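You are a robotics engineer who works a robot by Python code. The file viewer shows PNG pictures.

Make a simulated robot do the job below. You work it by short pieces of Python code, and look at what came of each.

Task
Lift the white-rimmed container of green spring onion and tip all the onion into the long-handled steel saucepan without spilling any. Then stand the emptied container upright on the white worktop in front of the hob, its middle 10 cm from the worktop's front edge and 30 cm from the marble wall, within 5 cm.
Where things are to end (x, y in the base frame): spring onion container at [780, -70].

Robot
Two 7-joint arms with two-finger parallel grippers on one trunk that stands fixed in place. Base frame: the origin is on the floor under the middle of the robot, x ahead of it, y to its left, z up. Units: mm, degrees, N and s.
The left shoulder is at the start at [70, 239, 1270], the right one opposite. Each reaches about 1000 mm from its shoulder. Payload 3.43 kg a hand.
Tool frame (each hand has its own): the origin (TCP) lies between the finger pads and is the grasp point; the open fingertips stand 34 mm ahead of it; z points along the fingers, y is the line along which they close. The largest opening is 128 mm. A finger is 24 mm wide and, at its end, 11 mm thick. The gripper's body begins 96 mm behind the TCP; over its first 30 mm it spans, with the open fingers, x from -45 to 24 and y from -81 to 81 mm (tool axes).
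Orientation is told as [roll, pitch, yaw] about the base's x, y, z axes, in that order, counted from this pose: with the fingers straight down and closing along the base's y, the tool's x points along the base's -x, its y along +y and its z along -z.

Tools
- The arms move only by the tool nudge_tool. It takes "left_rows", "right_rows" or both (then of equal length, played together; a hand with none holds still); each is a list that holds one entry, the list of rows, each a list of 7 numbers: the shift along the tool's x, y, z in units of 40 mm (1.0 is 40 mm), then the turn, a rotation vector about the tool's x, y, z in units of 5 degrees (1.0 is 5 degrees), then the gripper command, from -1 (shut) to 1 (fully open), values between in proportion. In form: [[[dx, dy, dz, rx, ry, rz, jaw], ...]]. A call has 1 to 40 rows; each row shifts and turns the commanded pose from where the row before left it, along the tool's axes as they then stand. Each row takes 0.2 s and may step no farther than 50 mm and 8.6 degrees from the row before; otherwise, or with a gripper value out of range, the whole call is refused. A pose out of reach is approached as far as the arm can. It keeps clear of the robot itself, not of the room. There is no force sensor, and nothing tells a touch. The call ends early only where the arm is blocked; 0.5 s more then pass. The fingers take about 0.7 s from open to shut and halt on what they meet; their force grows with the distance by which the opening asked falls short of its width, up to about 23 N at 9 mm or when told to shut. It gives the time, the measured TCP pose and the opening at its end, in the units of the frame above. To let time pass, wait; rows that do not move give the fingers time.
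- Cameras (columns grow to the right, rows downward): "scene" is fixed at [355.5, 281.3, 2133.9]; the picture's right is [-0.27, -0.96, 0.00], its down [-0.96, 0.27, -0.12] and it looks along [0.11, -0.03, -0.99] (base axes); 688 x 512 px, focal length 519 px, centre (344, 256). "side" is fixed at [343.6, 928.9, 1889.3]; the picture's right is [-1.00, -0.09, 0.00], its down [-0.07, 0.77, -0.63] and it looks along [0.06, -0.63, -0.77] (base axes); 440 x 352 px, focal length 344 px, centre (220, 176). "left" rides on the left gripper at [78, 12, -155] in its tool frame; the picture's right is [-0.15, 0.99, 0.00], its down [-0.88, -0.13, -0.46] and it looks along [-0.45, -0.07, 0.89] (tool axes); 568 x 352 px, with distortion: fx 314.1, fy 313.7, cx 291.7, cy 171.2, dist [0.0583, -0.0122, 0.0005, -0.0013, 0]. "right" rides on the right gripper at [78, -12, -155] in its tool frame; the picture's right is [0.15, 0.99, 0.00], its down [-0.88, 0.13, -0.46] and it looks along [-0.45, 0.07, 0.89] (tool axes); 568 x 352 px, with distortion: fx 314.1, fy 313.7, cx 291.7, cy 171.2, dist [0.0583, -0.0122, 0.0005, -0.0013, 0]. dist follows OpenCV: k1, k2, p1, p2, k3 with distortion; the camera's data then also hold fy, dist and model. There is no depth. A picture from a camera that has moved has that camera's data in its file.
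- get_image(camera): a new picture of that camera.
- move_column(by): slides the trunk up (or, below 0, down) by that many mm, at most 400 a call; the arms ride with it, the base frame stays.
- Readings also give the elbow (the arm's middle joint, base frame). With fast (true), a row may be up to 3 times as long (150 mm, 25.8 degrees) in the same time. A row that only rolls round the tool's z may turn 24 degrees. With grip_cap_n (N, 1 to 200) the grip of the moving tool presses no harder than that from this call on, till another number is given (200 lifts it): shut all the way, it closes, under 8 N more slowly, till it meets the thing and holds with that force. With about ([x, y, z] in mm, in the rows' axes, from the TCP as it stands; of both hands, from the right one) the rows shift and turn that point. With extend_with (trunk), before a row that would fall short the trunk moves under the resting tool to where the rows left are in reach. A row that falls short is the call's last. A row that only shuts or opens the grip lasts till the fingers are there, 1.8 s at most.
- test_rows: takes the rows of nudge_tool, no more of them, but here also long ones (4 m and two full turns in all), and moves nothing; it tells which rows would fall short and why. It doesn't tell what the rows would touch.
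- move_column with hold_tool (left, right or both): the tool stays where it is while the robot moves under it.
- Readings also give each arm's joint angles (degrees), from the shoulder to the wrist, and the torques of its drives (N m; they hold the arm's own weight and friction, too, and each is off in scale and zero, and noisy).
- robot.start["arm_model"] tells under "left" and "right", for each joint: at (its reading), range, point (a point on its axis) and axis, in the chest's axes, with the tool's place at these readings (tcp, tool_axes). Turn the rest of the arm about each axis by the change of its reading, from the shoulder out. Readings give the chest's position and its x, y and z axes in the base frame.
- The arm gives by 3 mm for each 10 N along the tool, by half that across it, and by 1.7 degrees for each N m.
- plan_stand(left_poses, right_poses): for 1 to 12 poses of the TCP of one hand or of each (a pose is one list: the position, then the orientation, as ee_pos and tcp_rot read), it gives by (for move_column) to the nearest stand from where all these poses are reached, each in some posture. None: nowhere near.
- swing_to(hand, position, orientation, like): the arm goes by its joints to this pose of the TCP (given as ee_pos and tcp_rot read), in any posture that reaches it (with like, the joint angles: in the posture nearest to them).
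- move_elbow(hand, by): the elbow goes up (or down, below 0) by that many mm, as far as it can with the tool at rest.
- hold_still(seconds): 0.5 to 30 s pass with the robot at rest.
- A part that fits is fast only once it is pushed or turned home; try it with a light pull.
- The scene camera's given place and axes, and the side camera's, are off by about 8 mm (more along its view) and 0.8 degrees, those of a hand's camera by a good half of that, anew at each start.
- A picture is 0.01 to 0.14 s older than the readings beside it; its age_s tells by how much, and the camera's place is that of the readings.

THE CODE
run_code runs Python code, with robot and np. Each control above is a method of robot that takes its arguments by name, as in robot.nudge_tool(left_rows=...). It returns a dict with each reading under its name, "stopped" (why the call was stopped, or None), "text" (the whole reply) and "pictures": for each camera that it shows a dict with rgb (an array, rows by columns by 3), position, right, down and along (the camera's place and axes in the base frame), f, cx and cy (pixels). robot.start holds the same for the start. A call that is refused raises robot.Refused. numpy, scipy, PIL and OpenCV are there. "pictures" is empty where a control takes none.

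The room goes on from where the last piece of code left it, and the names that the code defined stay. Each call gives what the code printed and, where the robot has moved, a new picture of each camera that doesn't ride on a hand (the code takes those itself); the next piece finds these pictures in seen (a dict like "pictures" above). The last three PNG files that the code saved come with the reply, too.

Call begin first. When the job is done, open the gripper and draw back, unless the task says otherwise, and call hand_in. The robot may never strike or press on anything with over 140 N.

Request:
begin()

```text
The code runs in /workdir/runs/start0.
t: 0.0
left_ee_pos: [416.2, 318.2, 1382.8]
left_tcp_rot: [0.0, -0.1, -0.1]
left_gripper_width: 127.9
left_joint angles: [-10.5, 134.6, 41.0, 110.8, -40.6, 93.1, -136.9]
left_joint torques: [12.23, 12.86, 9.68, -5.26, 0.07, -0.13, -0.06]
left_elbow: [151.7, 526.9, 1576.5]
right_ee_pos: [572.0, -68.8, 1344.6]
right_tcp_rot: [-0.1, 0.0, -0.1]
right_gripper_width: 128.0
right_joint angles: [114.7, 19.9, -78.1, 85.0, -67.2, 111.0, -108.1]
right_joint torques: [24.81, 0.64, 8.6, -3.77, -0.1, -0.2, 0.05]
right_elbow: [443.3, -352.7, 1449.0]
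trunk travel left (down, up): [-750.0, 190.0]
chest position: [3.6, 1.2, 1268.9]
chest axes: [[1.0, 0.0, -0.0034], [0.0, 1.0, -0.001], [0.0034, 0.001, 1.0]]
at 0 s; pictures: scene, side
```

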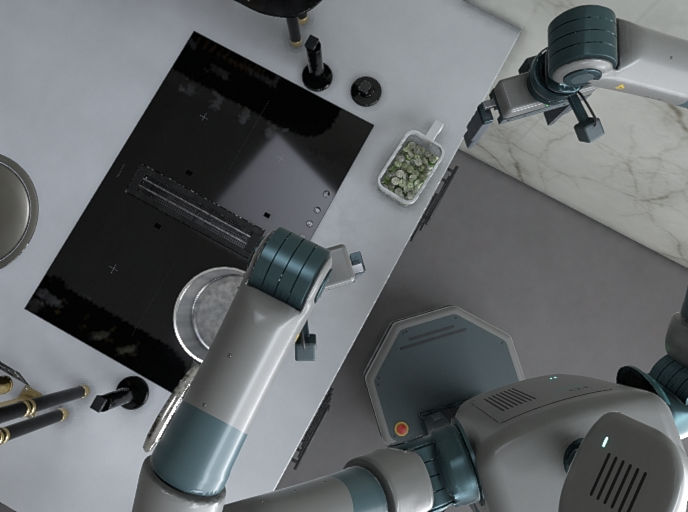

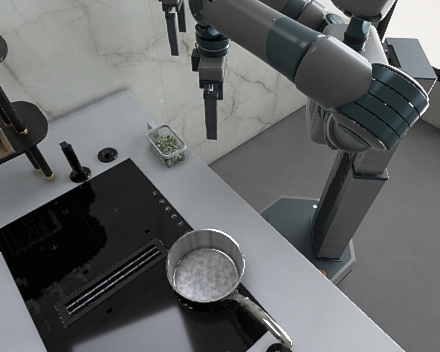

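```python
import cv2, json
from PIL import Image
from scipy.spatial.transform import Rotation as R
S=robot.start
print(S.keys())
for k,v in S['pictures'].items():
    print(k,{a:b for a,b in v.items() if a!='rgb'})
print(S['arm_model'])
def save(name,rgb,scale=1,crop=None):
    im=Image.fromarray(rgb)
    if crop: im=im.crop(crop)
    if scale!=1: im=im.resize((int(im.width*scale),int(im.height*scale)),Image.BICUBIC)
    im.save(name)
pl=robot.get_image(camera='left'); pr=robot.get_image(camera='right')
print(pr['text'])
print({a:b for a,b in pr['pictures']['right'].items() if a!='rgb'})
save('l.png',pl['pictures']['left']['rgb'],2)
save('r.png',pr['pictures']['right']['rgb'],2)
save('s.png',S['pictures']['scene']['rgb'],5,(330,80,500,250))
```

```text
dict_keys(['stopped', 'text', 't', 'left_ee_pos', 'left_tcp_rot', 'left_gripper_width', 'left_joint angles', 'left_joint torques', 'left_elbow', 'right_ee_pos', 'right_tcp_rot', 'right_gripper_width', 'right_joint angles', 'right_joint torques', 'right_elbow', 'trunk travel left (down, up)', 'chest position', 'chest axes', 'pictures', 'arm_model'])
scene {'position': array([ 355.5,  281.3, 2133.9]), 'right': array([-0.2731, -0.962 ,  0.    ]), 'down': array([-0.9555,  0.2712, -0.1159]), 'along': array([ 0.1114, -0.0316, -0.9933]), 'f': 519.0, 'cx': 344.0, 'cy': 256.0, 'age_s': 0.076}
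right {'position': array([ 495.5,  -82.3, 1497.7]), 'right': array([-0.1475,  0.989 , -0.0022]), 'down': array([0.8807, 0.1324, 0.4548]), 'along': array([ 0.4501,  0.0651, -0.8906]), 'f': 314.1, 'cx': 291.7, 'cy': 171.2, 'fy': 313.7, 'dist': array([ 0.0583, -0.0122,  0.0005, -0.0013,  0.    ]), 'model': 'radial', 'age_s': 0.032}
left {'position': array([ 337.8,  328.6, 1536.2]), 'right': array([ 1.469e-01,  9.892e-01, -7.000e-04]), 'down': array([ 0.8799, -0.1304,  0.4569]), 'along': array([ 0.4518, -0.0677, -0.8895]), 'f': 314.1, 'cx': 291.7, 'cy': 171.2, 'fy': 313.7, 'dist': array([ 0.0583, -0.0122,  0.0005, -0.0013,  0.    ]), 'model': 'radial', 'age_s': 0.028}
side {'position': array([ 343.6,  928.9, 1889.3]), 'right': array([-0.9961, -0.088 ,  0.    ]), 'down': array([-0.0682,  0.7716, -0.6324]), 'along': array([ 0.0556, -0.6299, -0.7747]), 'f': 343.6, 'cx': 220.0, 'cy': 176.0, 'age_s': 0.074}
{'left': {'at': [-10.46, 134.6, 40.97, 110.79, -40.61, 93.05, -136.87], 'range': [[-66.0, 170.0], [-23.0, 147.0], [-147.0, 147.0], [2.0, 144.0], [-164.0, 164.0], [-115.0, 115.0], [-172.0, 172.0]], 'point': [[65.6, 162.1, 0.7], [65.6, 238.2, 0.8], [81.7, 329.7, 89.7], [146.2, 527.9, 307.7], [238.0, 470.7, 338.8], [404.6, 314.4, 352.0], [405.0, 314.4, 297.0]], 'axis': [[0.0, -1.0, -0.001], [0.984, 0.0002, -0.1782], [-0.1251, -0.7114, -0.6916], [0.5494, 0.5308, -0.6453], [-0.728, 0.6832, -0.0578], [0.6841, 0.7294, 0.0059], [-0.0074, -0.0012, 1.0]], 'slides': [False, False, False, False, False, False, False], 'tcp': [406.4, 314.6, 116.0], 'tool_axes': [[-1.0, 0.0005, -0.0074], [0.0005, 1.0, 0.0012], [0.0074, 0.0012, -1.0]]}, 'right': {'at': [114.71, 19.87, -78.07, 85.04, -67.2, 111.04, -108.07], 'range': [[-66.0, 170.0], [-23.0, 147.0], [-147.0, 147.0], [2.0, 144.0], [-164.0, 164.0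], [-115.0, 115.0], [-172.0, 172.0]], 'point': [[65.6, -164.5, 0.4], [65.6, -240.6, 0.4], [175.3, -284.4, 51.2], [438.1, -356.4, 180.6], [496.2, -274.5, 231.5], [562.0, -71.5, 314.2], [562.3, -71.4, 259.2]], 'axis': [[0.0, -1.0, -0.001], [0.4212, 0.0009, -0.907], [0.853, -0.3402, 0.3958], [-0.4758, -0.1952, 0.8576], [0.2875, 0.887, 0.3614], [-0.9507, 0.3102, -0.005], [0.0056, 0.001, -1.0]], 'slides': [False, False, False, False, False, False, False], 'tcp': [563.3, -71.3, 78.2], 'tool_axes': [[-1.0, 0.0001, -0.0056], [0.0001, 1.0, 0.001], [0.0056, 0.001, -1.0]]}}
taken
{'position': array([ 495.5,  -82.3, 1497.7]), 'right': array([-0.1475,  0.989 , -0.0022]), 'down': array([0.8807, 0.1324, 0.4548]), 'along': array([ 0.4501,  0.0651, -0.8906]), 'f': 314.1, 'cx': 291.7, 'cy': 171.2, 'fy': 313.7, 'dist': array([ 0.0583, -0.0122,  0.0005, -0.0013,  0.    ]), 'model': 'radial', 'age_s': 0.032}
at 0 s; pictures: l.png, r.png, s.png
```

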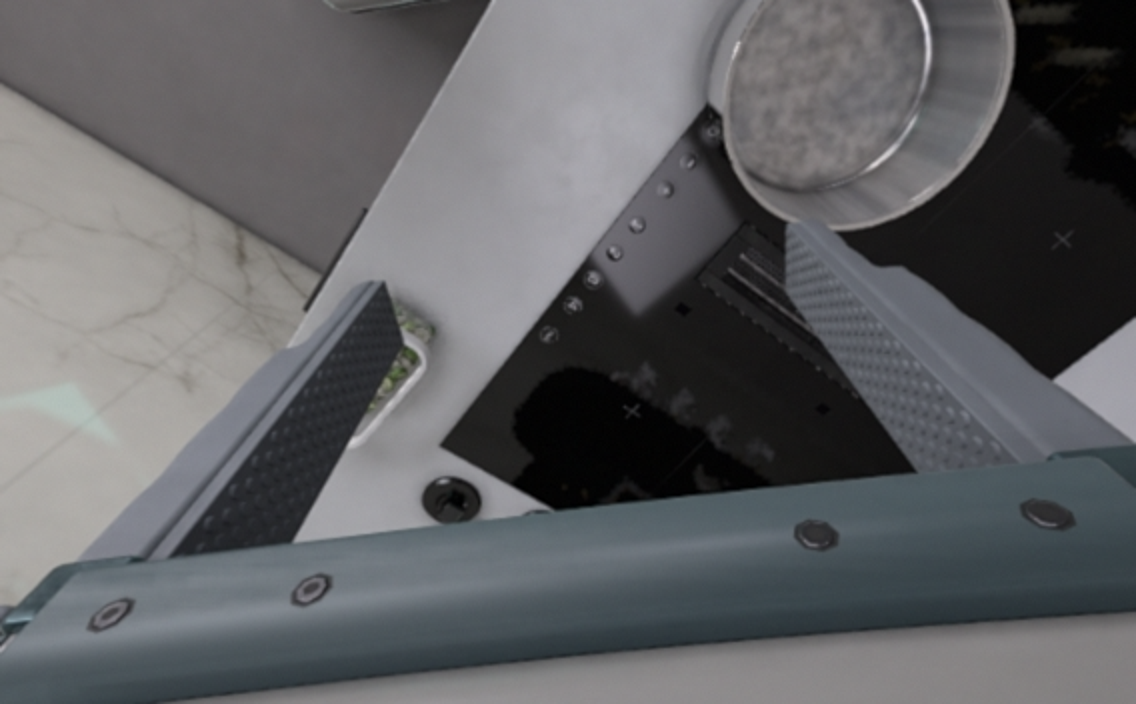

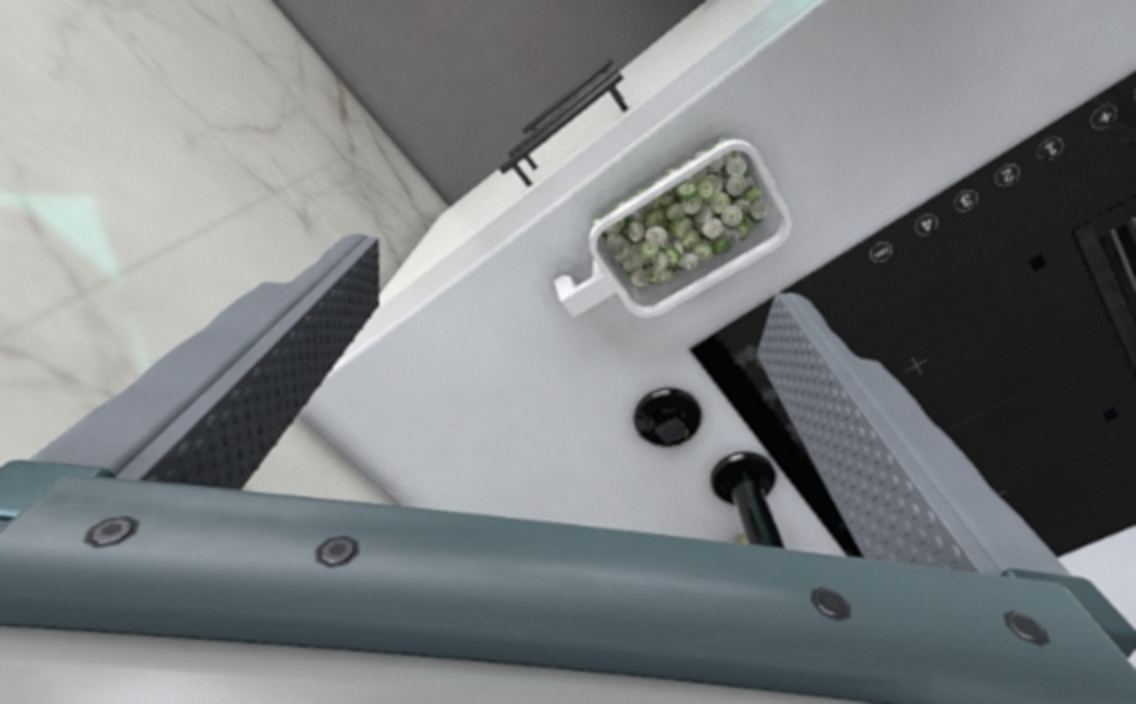

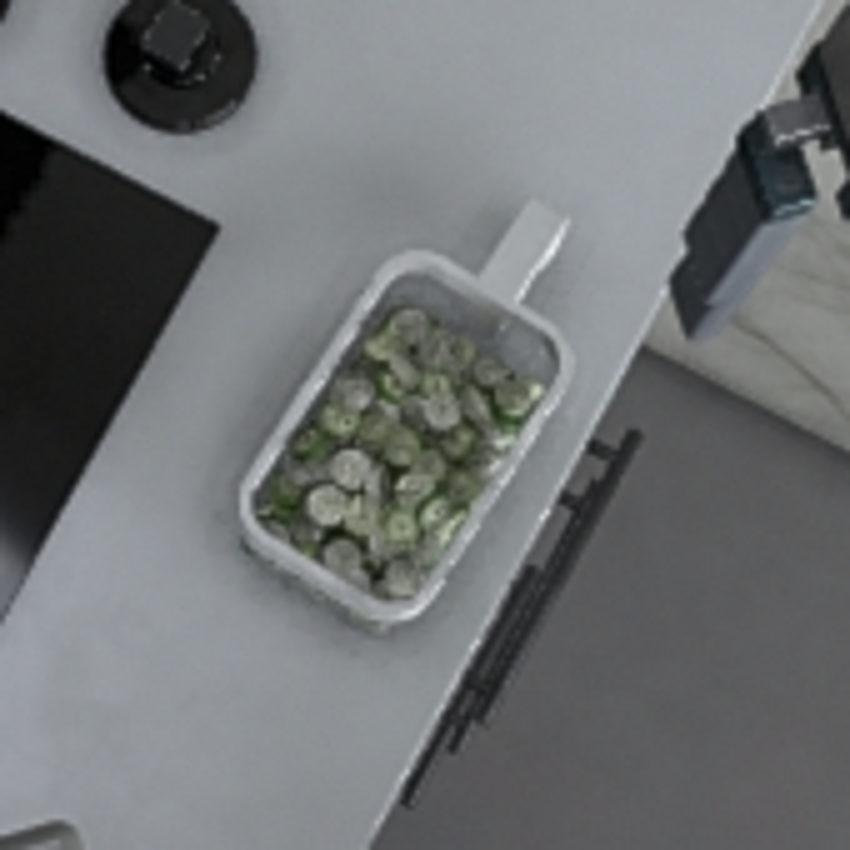

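```python
def ray(cam,u,v):
    if 'dist' in cam:
        K=np.array([[cam['f'],0,cam['cx']],[0,cam['fy'],cam['cy']],[0,0,1]])
        x,y=cv2.undistortPoints(np.array([[[u,v]]],float),K,np.array(cam['dist']))[0,0]
    else:
        x=(u-cam['cx'])/cam['f']; y=(v-cam['cy'])/cam['f']
    d=np.array(cam['along'])+x*np.array(cam['right'])+y*np.array(cam['down'])
    return np.array(cam['position'],float),d/np.linalg.norm(d)
def atz(cam,u,v,z):
    p,d=ray(cam,u,v); return p+d*(z-p[2])/d[2]
def tri(obs):
    A=np.zeros((3,3));b=np.zeros(3);rs=[]
    for c,u,v in obs:
        p,d=ray(c,u,v);M=np.eye(3)-np.outer(d,d);A+=M;b+=M@p;rs.append((p,M))
    X=np.linalg.solve(A,b)
    return X.round(1),[round(float(np.linalg.norm(M@(X-p))),1) for p,M in rs]
def proj(cam,X):
    X=np.atleast_2d(X)-cam['position']
    P=np.stack([X@cam['right'],X@cam['down'],X@cam['along']],1)
    if 'dist' in cam:
        K=np.array([[cam['f'],0,cam['cx']],[0,cam['fy'],cam['cy']],[0,0,1]])
        return cv2.projectPoints(P,np.zeros(3),np.zeros(3),K,np.array(cam['dist']))[0][:,0]
    return np.stack([P[:,0]/P[:,2]*cam['f']+cam['cx'],P[:,1]/P[:,2]*cam['f']+cam['cy']],1)
sc=S['pictures']['scene'];sd=S['pictures']['side'];L0=pl['pictures']['left'];R0=pr['pictures']['right']
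print('hob corner',tri([(sc,373.3,125.3),(R0,345.6,174),(L0,220,222),(sd,130,157)]))
print('hob corner',tri([(R0,345.6,174),(L0,220,222)]))
print('handle',tri([(sc,330+548/5,80+210/5),(R0,566/2,305/2)]))
save('s.png',sc['rgb'],2)
save('d.png',sd['rgb'],3)
save('r.png',R0['rgb'],6,(260,50,420,180))
```

```text
hob corner (array([775.2,  79.4, 910.6]), [9.6, 8.6, 9.7, 12.0])
hob corner (array([789.8,  78.9, 885.2]), [4.2, 4.2])
handle (array([737.2, -63.9, 942.9]), [1.2, 1.2])
at 0 s; pictures: s.png, d.png, r.png
```

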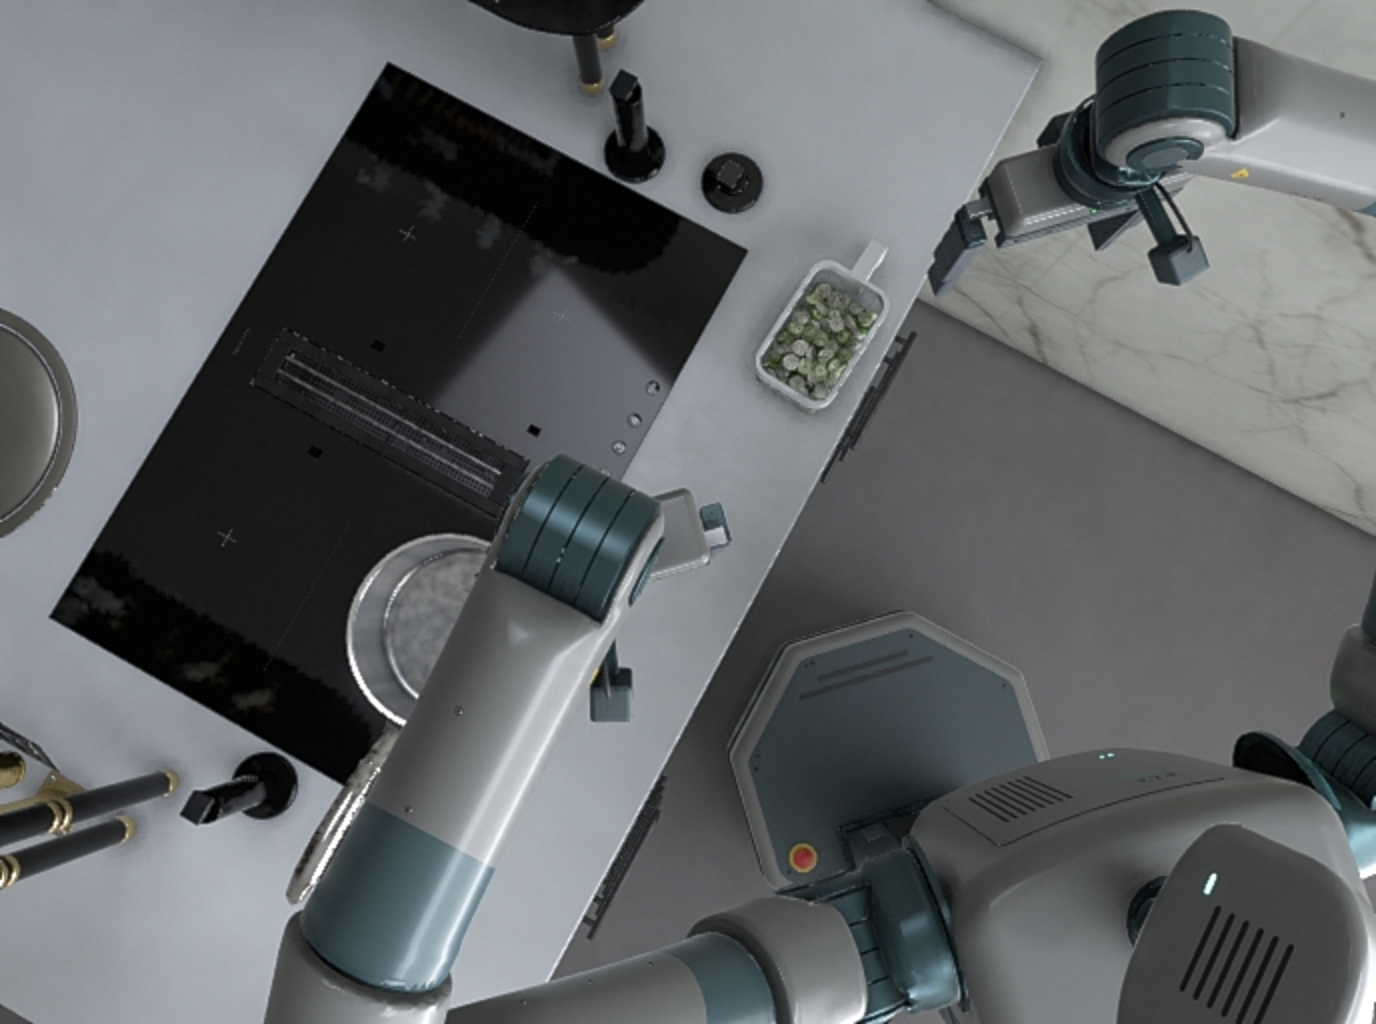

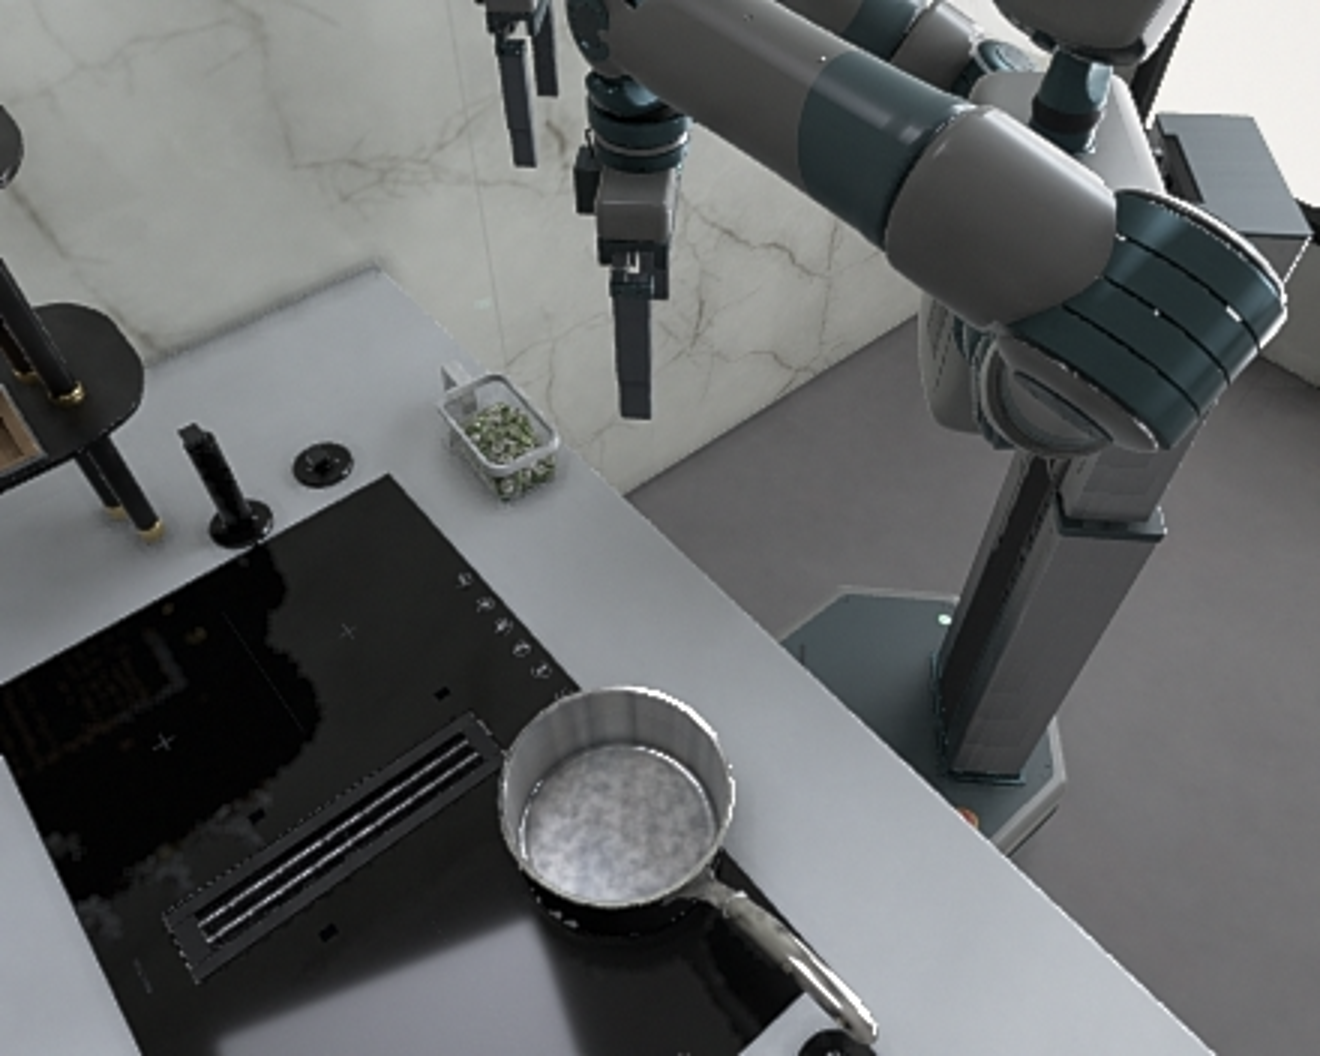

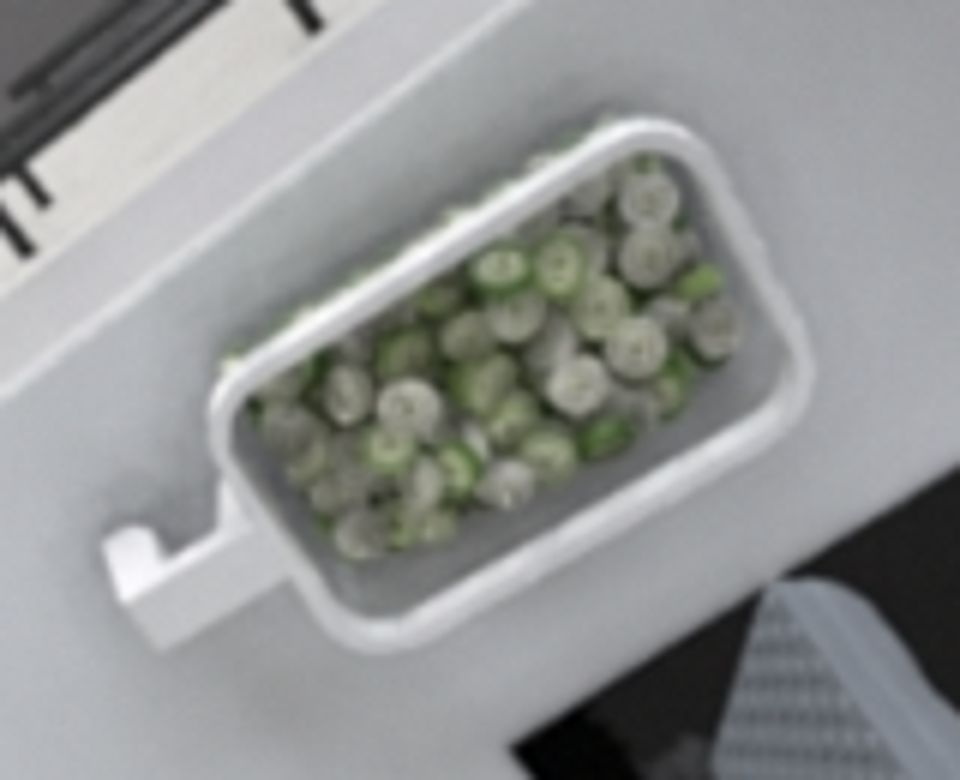

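```python
RB=np.diag([-1.,1,-1])
def rot(rpy): return R.from_euler('xyz',rpy,degrees=True).as_matrix()@RB
def rpy(M): return R.from_matrix(M@RB.T).as_euler('xyz',degrees=True)
state={'last':S}
def pose(h):
    s=state['last']; return np.array(s[h+'_ee_pos'],float),rot(s[h+'_tcp_rot'])
def mkrows(p,M,way,jaw,vs=25,vr=5):
    rows=[]
    for w in way:
        p1,M1=np.array(w[0],float),w[1]
        j=w[2] if len(w)>2 else jaw
        rv=R.from_matrix(M.T@M1).as_rotvec()
        n=max(1,int(np.ceil(max(np.linalg.norm(p1-p)/vs,np.degrees(np.linalg.norm(rv))/vr)-1e-6)))
        dp=(p1-p)/n; dR=R.from_rotvec(rv/n).as_matrix()
        for i in range(n):
            rows.append([float(a) for a in (*(M.T@dp/40),*(np.degrees(rv/n)/5),j)])
            M=M@dR
        p=p1;M=M1
    return rows
def show(r,h):
    print('t',r['t'],'stopped',r['stopped'],h,r[h+'_ee_pos'],r[h+'_tcp_rot'],'w',r[h+'_gripper_width'],'q',r[h+'_joint angles'],'el',r[h+'_elbow'])
def go(h,way,jaw,vs=25,vr=5,**kw):
    p,M=pose(h); rows=mkrows(p,M,way,jaw,vs,vr)
    for i in range(0,len(rows),40):
        r=robot.nudge_tool(**{h+'_rows':[rows[i:i+40]]},**kw); state['last']=r
        if r['stopped']: print(r['text']);break
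    show(r,h); return r
def test(h,way,jaw=1,vs=100,vr=20):
    p,M=pose(h); rows=mkrows(p,M,way,jaw,vs,vr)
    r=robot.test_rows(**{h+'_rows':[rows]}); print(len(rows),r['text']); return r
def pic(c): return robot.get_image(camera=c)['pictures'][c]
np.set_printoptions(precision=1,suppress=True)
for z in (890,900):
    print('z',z)
    for n,(u,v) in dict(hobFR=(373.3,125.3),hobBR=(194,31),hobBL=(25,308),corner=(521,30),edge1=(275,488),edge2=(456,150),wall=(463,0),disc=(366,91),mill=(317,77),mill2=(134,393)).items():
        print(n,atz(sc,u,v,z))
for z in (950,960,970):
    print(z,[atz(sc,330+u/5,80+v/5,z) for u,v in [(400,232),(590,345),(405,640),(225,525)]])
    print(z,[atz(R0,260+u/6,50+v/6,z) for u,v in [(365,680),(190,390),(675,85),(835,385)]])
for z in (980,1000,1020):
    print(z,[atz(sd,u/3,v/3,z) for u,v in [(499,797),(735,797),(617,686),(617,909)]])
    print(z,[atz(L0,u/2,v/2,z) for u,v in [(722,110),(1015,45),(850,230)]])
```

```text
z 890
hobFR [789.8  82.3 890. ]
hobBR [1152.9  451.3  890. ]
hobBL [ 582.7 1007.7  890. ]
corner [ 928.5 -349.   890. ]
edge1 [ 22.9 540.2 890. ]
edge2 [673.2 -96.6 890. ]
wall [1046.6 -231.5  890. ]
disc [880.4  75.  890. ]
mill [949.4 183.3 890. ]
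mill2 [318.7 802.8 890. ]
z 900
hobFR [786.3  83.9 900. ]
hobBR [1146.5  449.9  900. ]
hobBL [ 580.8 1001.9  900. ]
corner [ 923.9 -344.   900. ]
edge1 [ 25.6 538.1 900. ]
edge2 [670.6 -93.6 900. ]
wall [1041.  -227.4  900. ]
disc [876.2  76.7 900. ]
mill [944.6 184.1 900. ]
mill2 [319.  798.6 900. ]
950 [array([742.5,   9.2, 950. ]), array([665.3, -61. , 950. ]), array([553.7,  63.4, 950. ]), array([629. , 128.5, 950. ])]
950 [array([747. ,  10.9, 950. ]), array([660.4, -59. , 950. ]), array([555.6,  60.6, 950. ]), array([631.1, 130. , 950. ])]
960 [array([739.3,  11.5, 960. ]), array([662.7, -58.1, 960. ]), array([552. ,  65.2, 960. ]), array([626.7, 129.8, 960. ])]
960 [array([742.4,   9.2, 960. ]), array([657.4, -59.4, 960. ]), array([554.5,  58. , 960. ]), array([628.6, 126.1, 960. ])]
970 [array([736. ,  13.8, 970. ]), array([660.1, -55.2, 970. ]), array([550.4,  67.1, 970. ]), array([624.4, 131.1, 970. ])]
970 [array([737.8,   7.5, 970. ]), array([654.4, -59.8, 970. ]), array([553.4,  55.4, 970. ]), array([626.1, 122.2, 970. ])]
980 [array([530.7, 527.5, 980. ]), array([310., 508., 980.]), array([434., 399., 980.]), array([408.5, 621.4, 980. ])]
980 [array([422.5, 432. , 980. ]), array([411.1, 658.4, 980. ]), array([542.6, 541.3, 980. ])]
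1000 [array([ 526.6,  536.4, 1000. ]), array([ 310.8,  517.3, 1000. ]), array([ 432.1,  410.6, 1000. ]), array([ 407. ,  628.2, 1000. ])]
1000 [array([ 419.4,  428.3, 1000. ]), array([ 408.4,  646.6, 1000. ]), array([ 535.2,  533.6, 1000. ])]
1020 [array([ 522.5,  545.2, 1020. ]), array([ 311.5,  526.6, 1020. ]), array([ 430.1,  422.3, 1020. ]), array([ 405.6,  634.9, 1020. ])]
1020 [array([ 416.4,  424.6, 1020. ]), array([ 405.8,  634.7, 1020. ]), array([ 527.8,  526. , 1020. ])]
at 0 s; pictures: none, as the robot has not moved
```

```python
AM=S['arm_model']
def fk(h,q,chest=None,full=False):
    m=AM[h]; s=state['last']
    C=np.array(s['chest axes']).T; c=np.array(s['chest position'] if chest is None else chest,float)
    M=np.eye(3);t=np.zeros(3);pts=[];axs=[]
    for i in range(7):
        a=np.array(m['axis'][i]);a=a/np.linalg.norm(a);p=np.array(m['point'][i])
        pts.append(C@(M@p+t)+c);axs.append(C@M@a)
        Ri=R.from_rotvec(a*np.radians(q[i]-m['at'][i])).as_matrix()
        t=t+M@(p-Ri@p);M=M@Ri
    P=C@(M@np.array(m['tcp'])+t)+c; O=C@M@np.array(m['tool_axes']).T
    return (P,O,np.array(pts),np.array(axs)) if full else (P,O)
for h in('left','right'):
    P,O=fk(h,S[h+'_joint angles']);print(P,rpy(O),S[h+'_ee_pos'])
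views={}
r=go('right',[((600,-20,1200),rot([0,0,0]))],1); views['r1']=pic('right')
r=go('right',[((560,40,1150),rot([0,0,45]))],1); views['r2']=pic('right')
save('a.png',views['r1']['rgb'],2);save('b.png',views['r2']['rgb'],2)
```

```text
[ 410.2  315.9 1383. ] [ 0.  -0.2 -0.1] [416.2, 318.2, 1382.8]
[ 567.5  -70.2 1345.1] [ 0.  -0.1 -0. ] [572.0, -68.8, 1344.6]
t 2.9 stopped None right [599.3, -21.8, 1200.9] [-0.1, 0.0, -0.1] w 128.0 q [108.4, 17.0, -90.9, 89.6, -72.6, 94.5, -106.8] el [468.0, -334.6, 1403.0]
t 5.5 stopped None right [560.1, 41.4, 1151.0] [0.2, 0.2, 45.0] w 128.0 q [103.0, 11.3, -89.0, 94.2, -76.9, 92.3, -141.8] el [482.6, -290.0, 1365.5]
at 5 s; pictures: scene, side, a.png, b.png
```

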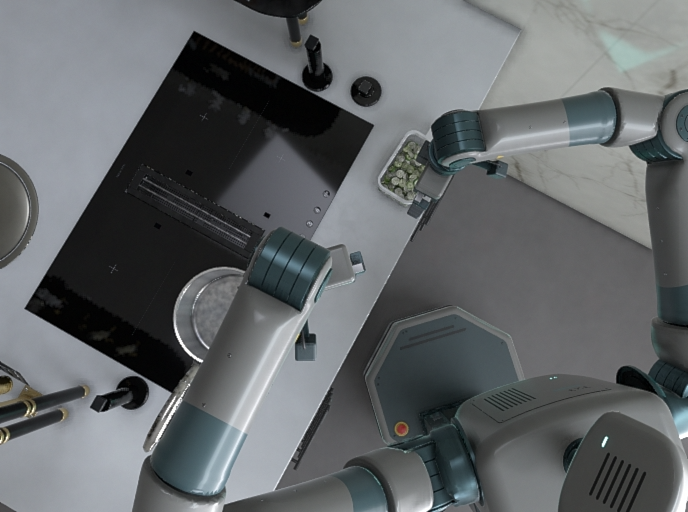

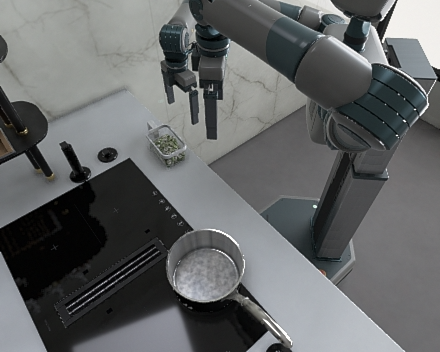

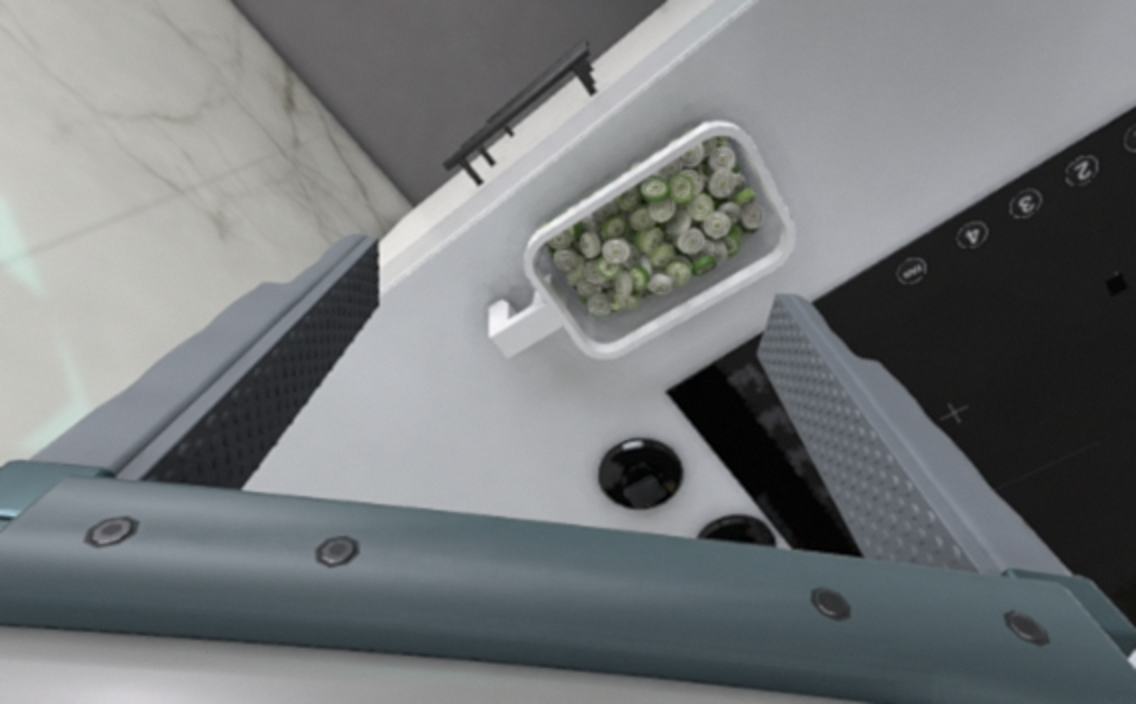

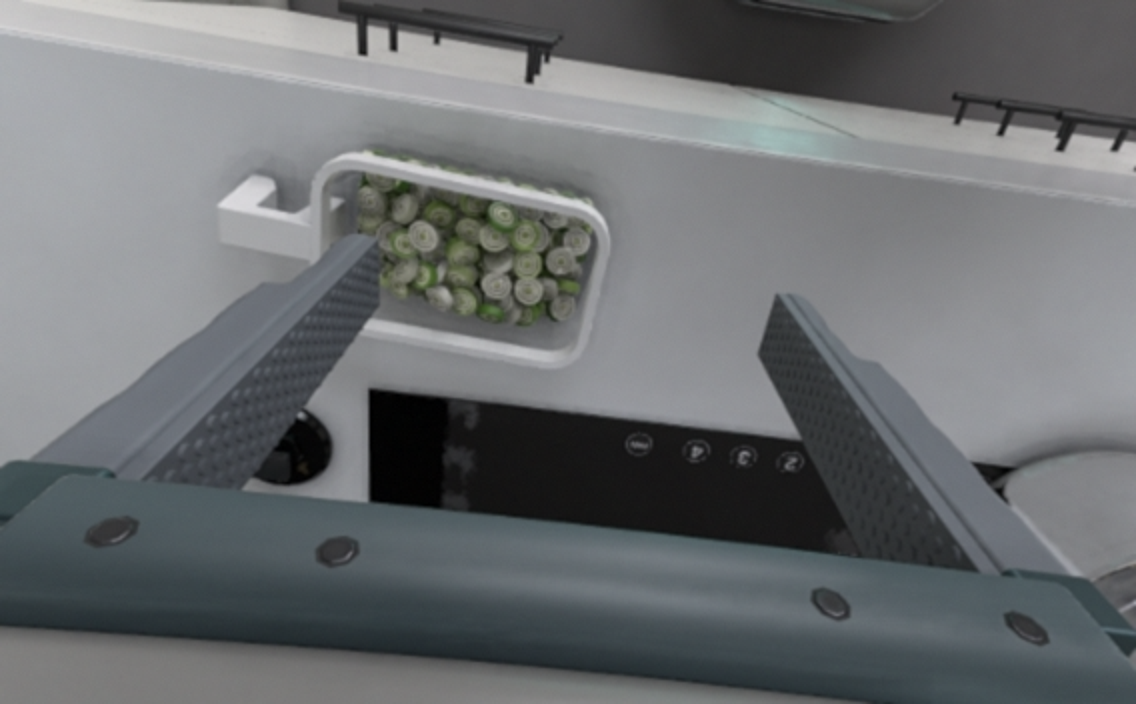

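```python
n_=np.array([0.70,0.714,0]);e_=np.array([-0.714,0.70,0]);Z=np.array([0,0,1.])
c0=np.array([655,25,0.])
w=[(c0-200*n_+1100*Z,rot([0,-25,45])),(c0-190*n_+985*Z,rot([0,-42,45]))]
test('right',w)
r=go('right',w,1); views['r3']=pic('right')
save('a.png',views['r3']['rgb'],2)
save('b.png',views['r3']['rgb'],6,(180,90,400,220))
```

```text
4 every row is in reach
t 8.3 stopped None right [521.5, -110.8, 983.7] [0.1, -42.0, 45.1] w 128.0 q [72.8, 51.7, -90.9, 136.4, -138.7, 57.3, -130.2] el [348.0, -557.6, 1182.9]
at 8 s; pictures: scene, side, a.png, b.png
```

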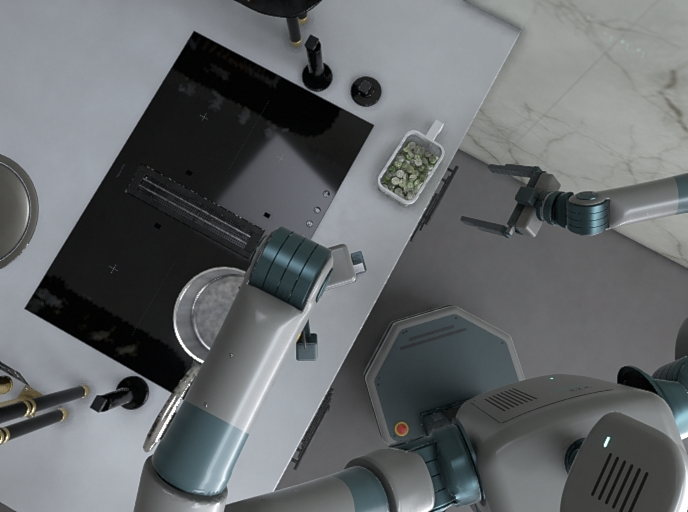

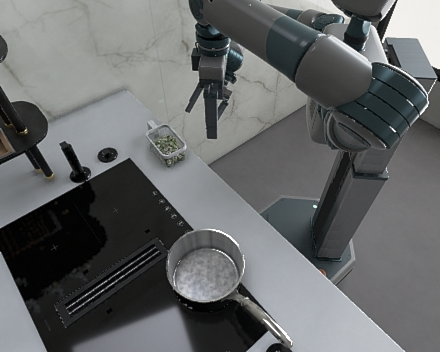

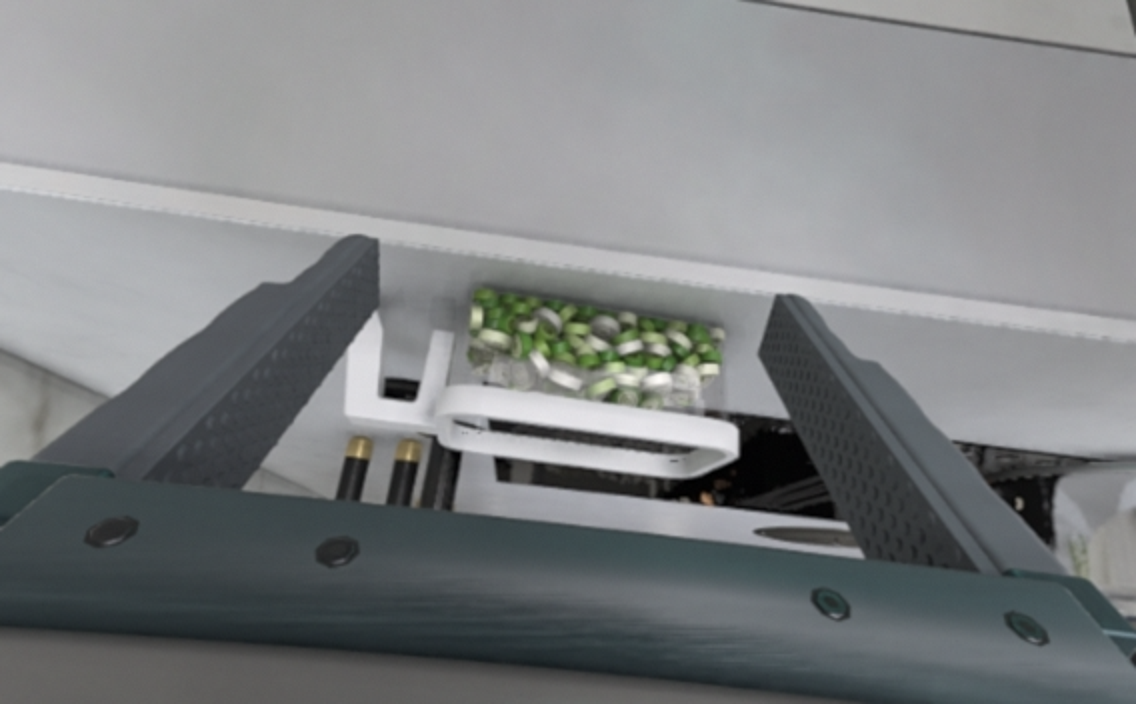

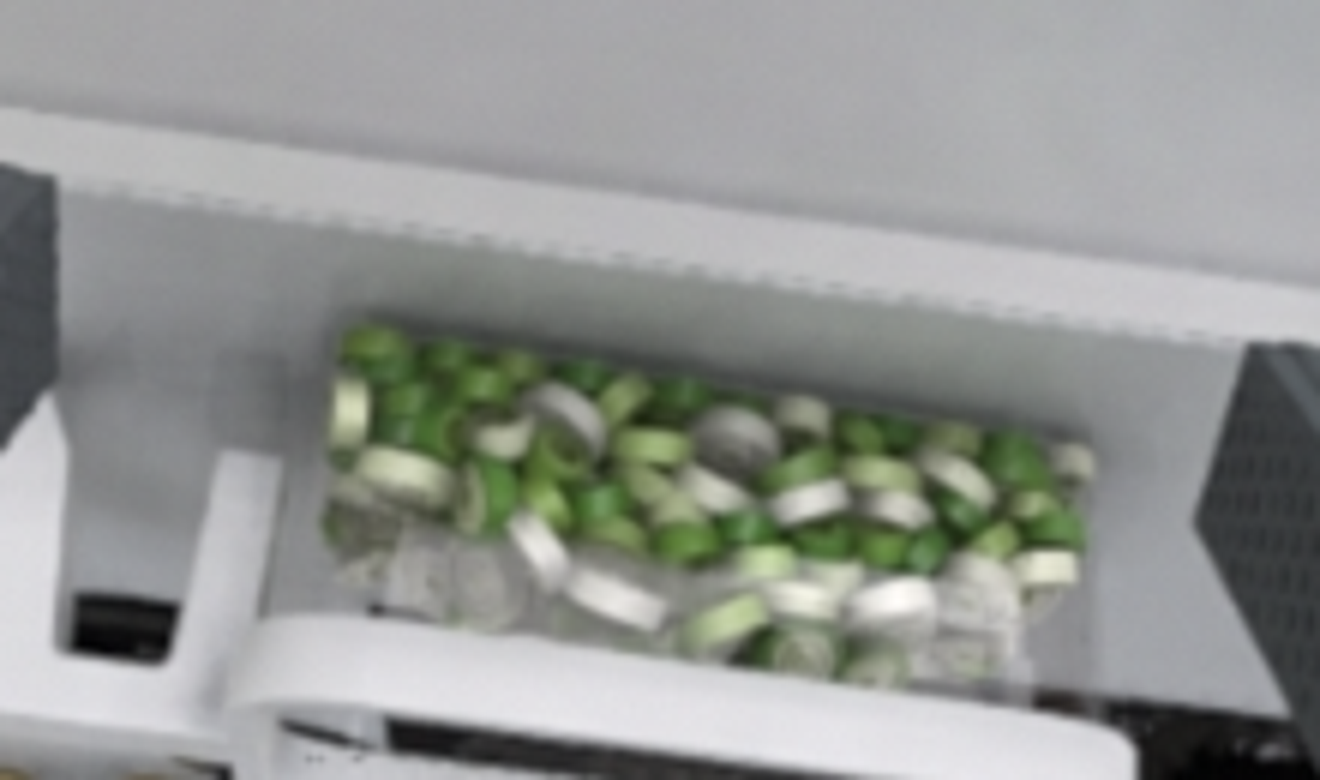

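```python
r1,r2,r3=views['r1'],views['r2'],views['r3']
print('hob',tri([(R0,345.3,174),(r1,332.8,195.3),(r2,184.3,193.8)]))
print('hnear',tri([(R0,260+122/6-.5,50+600/6-.5),(r1,244.7,166.3),(r2,109.2,102.3),(r3,172.3,206.2)]))
print('hfar',tri([(R0,260+160/6-.5,50+652/6-.5),(r1,253.2,178.7),(r2,109.2,121.3)]))
def ortho(cam,z,c,half=(150,100),s=4,E=None,N=None):
    E=e_ if E is None else E; N=n_ if N is None else N
    a=np.arange(-half[0],half[0],1/s);b=np.arange(-half[1],half[1],1/s)
    A,B=np.meshgrid(a,b)
    X=np.array([c[0],c[1],z])-A[...,None]*E-B[...,None]*N
    uv=proj(cam,X.reshape(-1,3)).reshape(*A.shape,2).astype(np.float32)
    im=cv2.remap(cam['rgb'],uv[...,0],uv[...,1],cv2.INTER_CUBIC)
    for k in range(-400,401,20):
        x=int((k+half[0])*s);y=int((k+half[1])*s)
        if 0<=x<im.shape[1]:
            cv2.line(im,(x,0),(x,8),(255,0,0),1);cv2.putText(im,str(-k),(x-10,20),0,0.35,(255,0,0),1)
        if 0<=y<im.shape[0]:
            cv2.line(im,(0,y),(8,y),(255,0,0),1);cv2.putText(im,str(-k),(10,y+4),0,0.35,(255,0,0),1)
    return im
ims=[ortho(c,960,(645,32),(140,90),2.5) for c in (R0,r1,r2,sc)]
save('a.png',np.vstack([np.hstack(ims[:2]),np.hstack(ims[2:])]))
```

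```text
hob (array([790.4,  78.9, 894.3]), [1.4, 1.1, 2.4])
hnear (array([718.7, -67.5, 972.8]), [4.4, 1.5, 4.0, 1.2])
hfar (array([745.8, -55.1, 953.7]), [2.4, 1.4, 3.7])
at 8 s; pictures: a.png
```

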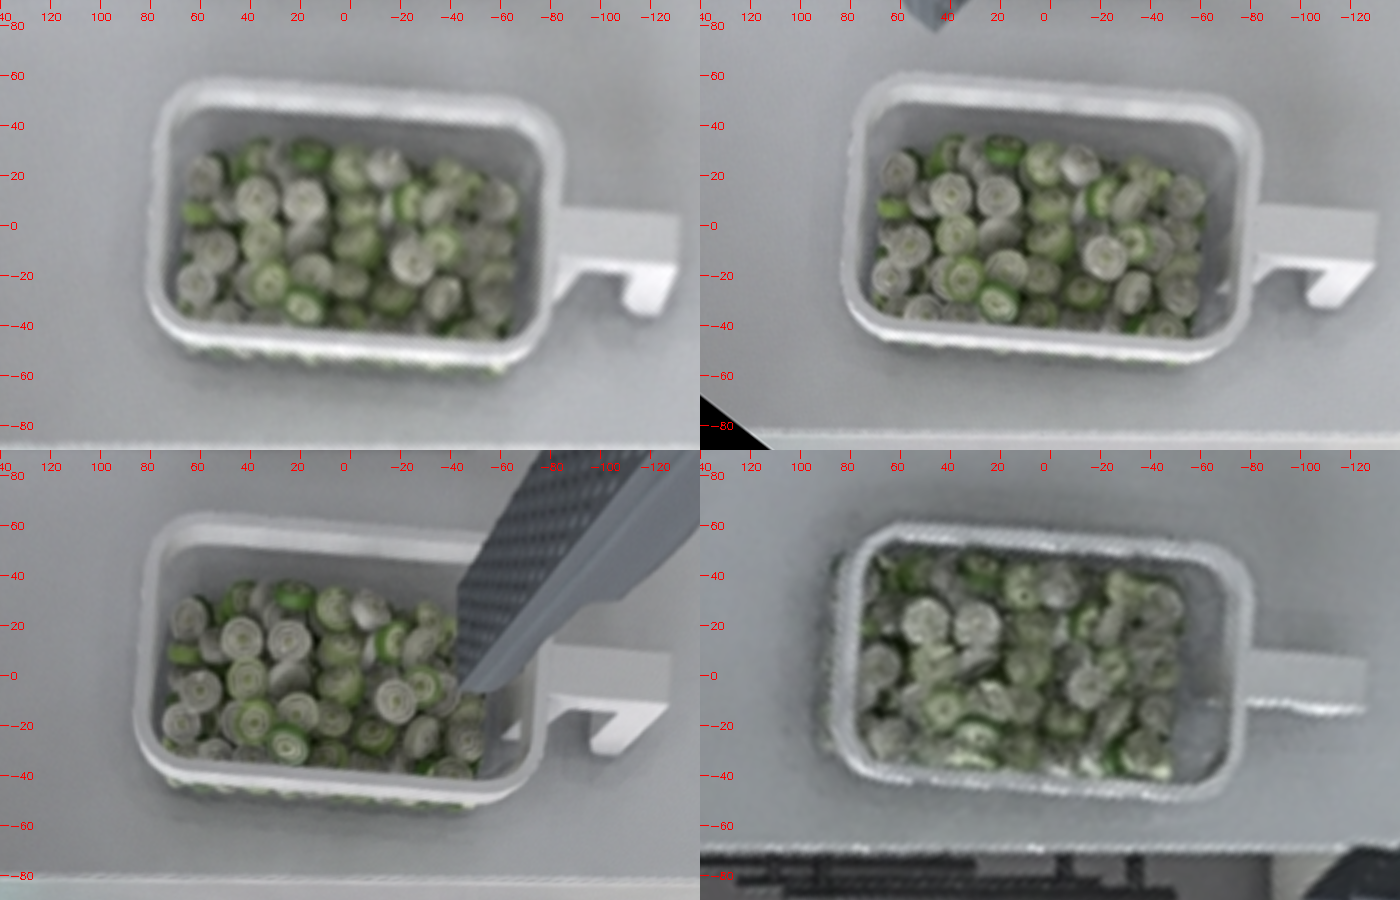

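```python
from scipy.optimize import least_squares
def toolM(yaw,a,top=True):
    d=np.array([np.cos(np.radians(yaw)),np.sin(np.radians(yaw)),0]);a=np.radians(a)
    z=d*np.cos(a)-Z*np.sin(a);x=d*np.sin(a)+Z*np.cos(a)
    if not top:x=-x
    return np.stack([x,np.cross(z,x),z],1)
def ik(h,P,M,q0,chest=None,w=0.02):
    rg=np.array(AM[h]['range']);q0=np.clip(q0,rg[:,0]+1.1,rg[:,1]-1.1)
    def f(q):
        p,O=fk(h,q,chest);return np.r_[p-P,np.degrees(R.from_matrix(M.T@O).as_rotvec())*3,w*(q-q0)]
    s=least_squares(f,q0,bounds=(rg[:,0]+1,rg[:,1]-1),max_nfev=60)
    return s.x,np.linalg.norm(s.fun[:6]),np.min(np.minimum(s.x-rg[:,0],rg[:,1]-s.x))
rng=np.random.default_rng(0)
def dvec(yaw): return np.array([np.cos(np.radians(yaw)),np.sin(np.radians(yaw)),0])
def sols(h,P,M,n=12,chest=None):
    rg=np.array(AM[h]['range']);out=[]
    for i in range(n):
        q,e,m=ik(h,P,M,rng.uniform(rg[:,0],rg[:,1]),chest)
        if e<2: out.append((m,q))
    out.sort(key=lambda t:-t[0]);return out
pan=np.array([418,523,0.])
for top in (True,False):
    print('top',top)
    for name,P,M in [('grasp',np.array([635,45,945.]),toolM(-48,40,top)),('place',np.array([770,-60,945.]),toolM(-48,40,top)),
        ('p0',pan-110*dvec(-48)+1080*Z,toolM(-48,55,top)),('p90',pan+1090*Z,toolM(-48,130,top)),('p125',pan+70*dvec(-48)+1100*Z,toolM(-48,165,top))]:
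        for m,q in sols('left',P,M)[:3]: print(name,round(m),q,fk('left',q,full=True)[2][3])
```

```text
top True
grasp 27 [  56.6   39.2  -73.6  113.5 -137.5   48.7   29.1] [ 368.6  484.3 1084. ]
grasp 27 [  33.3   25.9  -38.8  113.5 -137.5   68.9    3.9] [308.  406.6 954.5]
grasp 24 [  27.6   17.9  -27.9  113.5 -140.    76.8   -5.4] [287. 355. 918.]
place 31 [  53.2   13.8  -54.6   81.2 -132.8   54.7    3. ] [ 419.4  314.  1031.8]
place 30 [  51.3   12.4  -51.    81.2 -134.2   56.8    0.6] [ 413.8  305.2 1021.2]
place 30 [  89.3   16.3 -117.4   81.2 -128.6   18.3   51.6] [ 489.1  329.8 1249.9]
p0 32 [ 90.  114.5 -89.5 109.1 119.5 -70.4 121.5] [ -78.   641.  1270.3]
p0 32 [ 82.1 114.7 -85.5 109.1 122.3 -66.9 119.3] [ -77.4  640.6 1293.2]
p0 29 [ 54.5 117.1 -72.4 109.1 135.3 -55.1 108.5] [ -60.4  633.2 1375.1]
p90 1 [  50.8   -6.6   36.6  113.2  -94.5 -114.    37.1] [ 418.1  207.8 1019.7]
p90 1 [ 130.9   58.3 -146.   113.2  -81.6  104.6   -5.6] [ 269.5  592.2 1407.6]
p90 1 [-37.8 146.    1.8 113.2 113.1 -74.2 165.9] [ 313.9  476.  1531. ]
p125 1 [  48.3  -22.    40.2   96.6 -124.6  -93.3   61.3] [ 389.    97.  1018.7]
p125 1 [  39.2   -5.5   16.4   96.6 -110.8 -114.    50.2] [364.2 206.  958.3]
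p125 1 [  48.3  -22.    40.2   96.6   55.4   93.3 -118.7] [ 388.9   96.9 1018.6]
top False
grasp 30 [ 23.7   8.8 -17.9 113.5  36.1 -84.3 -15.2] [269.2 293.3 893.2]
grasp 30 [ 30.5  22.4 -33.7 113.5  41.5 -72.5  -0.4] [297.9 384.1 936.4]
grasp 30 [  80.8   39.2 -106.5  113.5   31.6  -34.3   57.2] [ 415.8  484.2 1205.1]
place 41 [ 60.8  17.8 -68.6  81.2  51.7 -46.8  11.7] [ 440.   339.4 1076.8]
place 40 [ 59.8  17.4 -66.8  81.2  51.2 -47.8  10.7] [ 437.5  336.9 1070.7]
place 32 [  87.9   17.  -114.9   81.2 -127.1   19.8 -131.9] [ 487.6  334.1 1240.9]
p0 32 [ 91.7 114.5 -90.4 109.1 -61.1  71.2 122. ] [ -78.1  641.  1265.4]
p0 25 [ 31.9 121.5 -64.1 109.1 -27.3  46.4  93.1] [ -23.1  618.  1446.6]
p0 22 [ 19.1 125.2 -61.1 109.1 -13.   43.   80. ] [  11.6  604.1 1486.4]
p90 8 [126.4 -10.3 138.6 113.2  -0.5  37.6 106.8] [ 426.7  182.1 1502.4]
p90 4 [ 124.5   62.2 -135.7  113.2   95.8 -110.9   -4.8] [ 264.3  605.9 1375.4]
p90 4 [129.2  -6.8 143.1 113.2 -10.   38.1 115.7] [ 417.6  205.8 1520.1]
p125 1 [  48.3  -22.    40.2   96.6 -124.6  -93.2 -118.7] [ 389.    97.  1018.8]
p125 1 [ 39.2  -5.5  16.4  96.6  69.2 114.   50.2] [364.3 206.  958.3]
p125 1 [109.2 -22.  139.7  96.6 -18.2  67.1 129.8] [ 460.6   96.5 1379.4]
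at 8 s; pictures: none, as the robot has not moved
```

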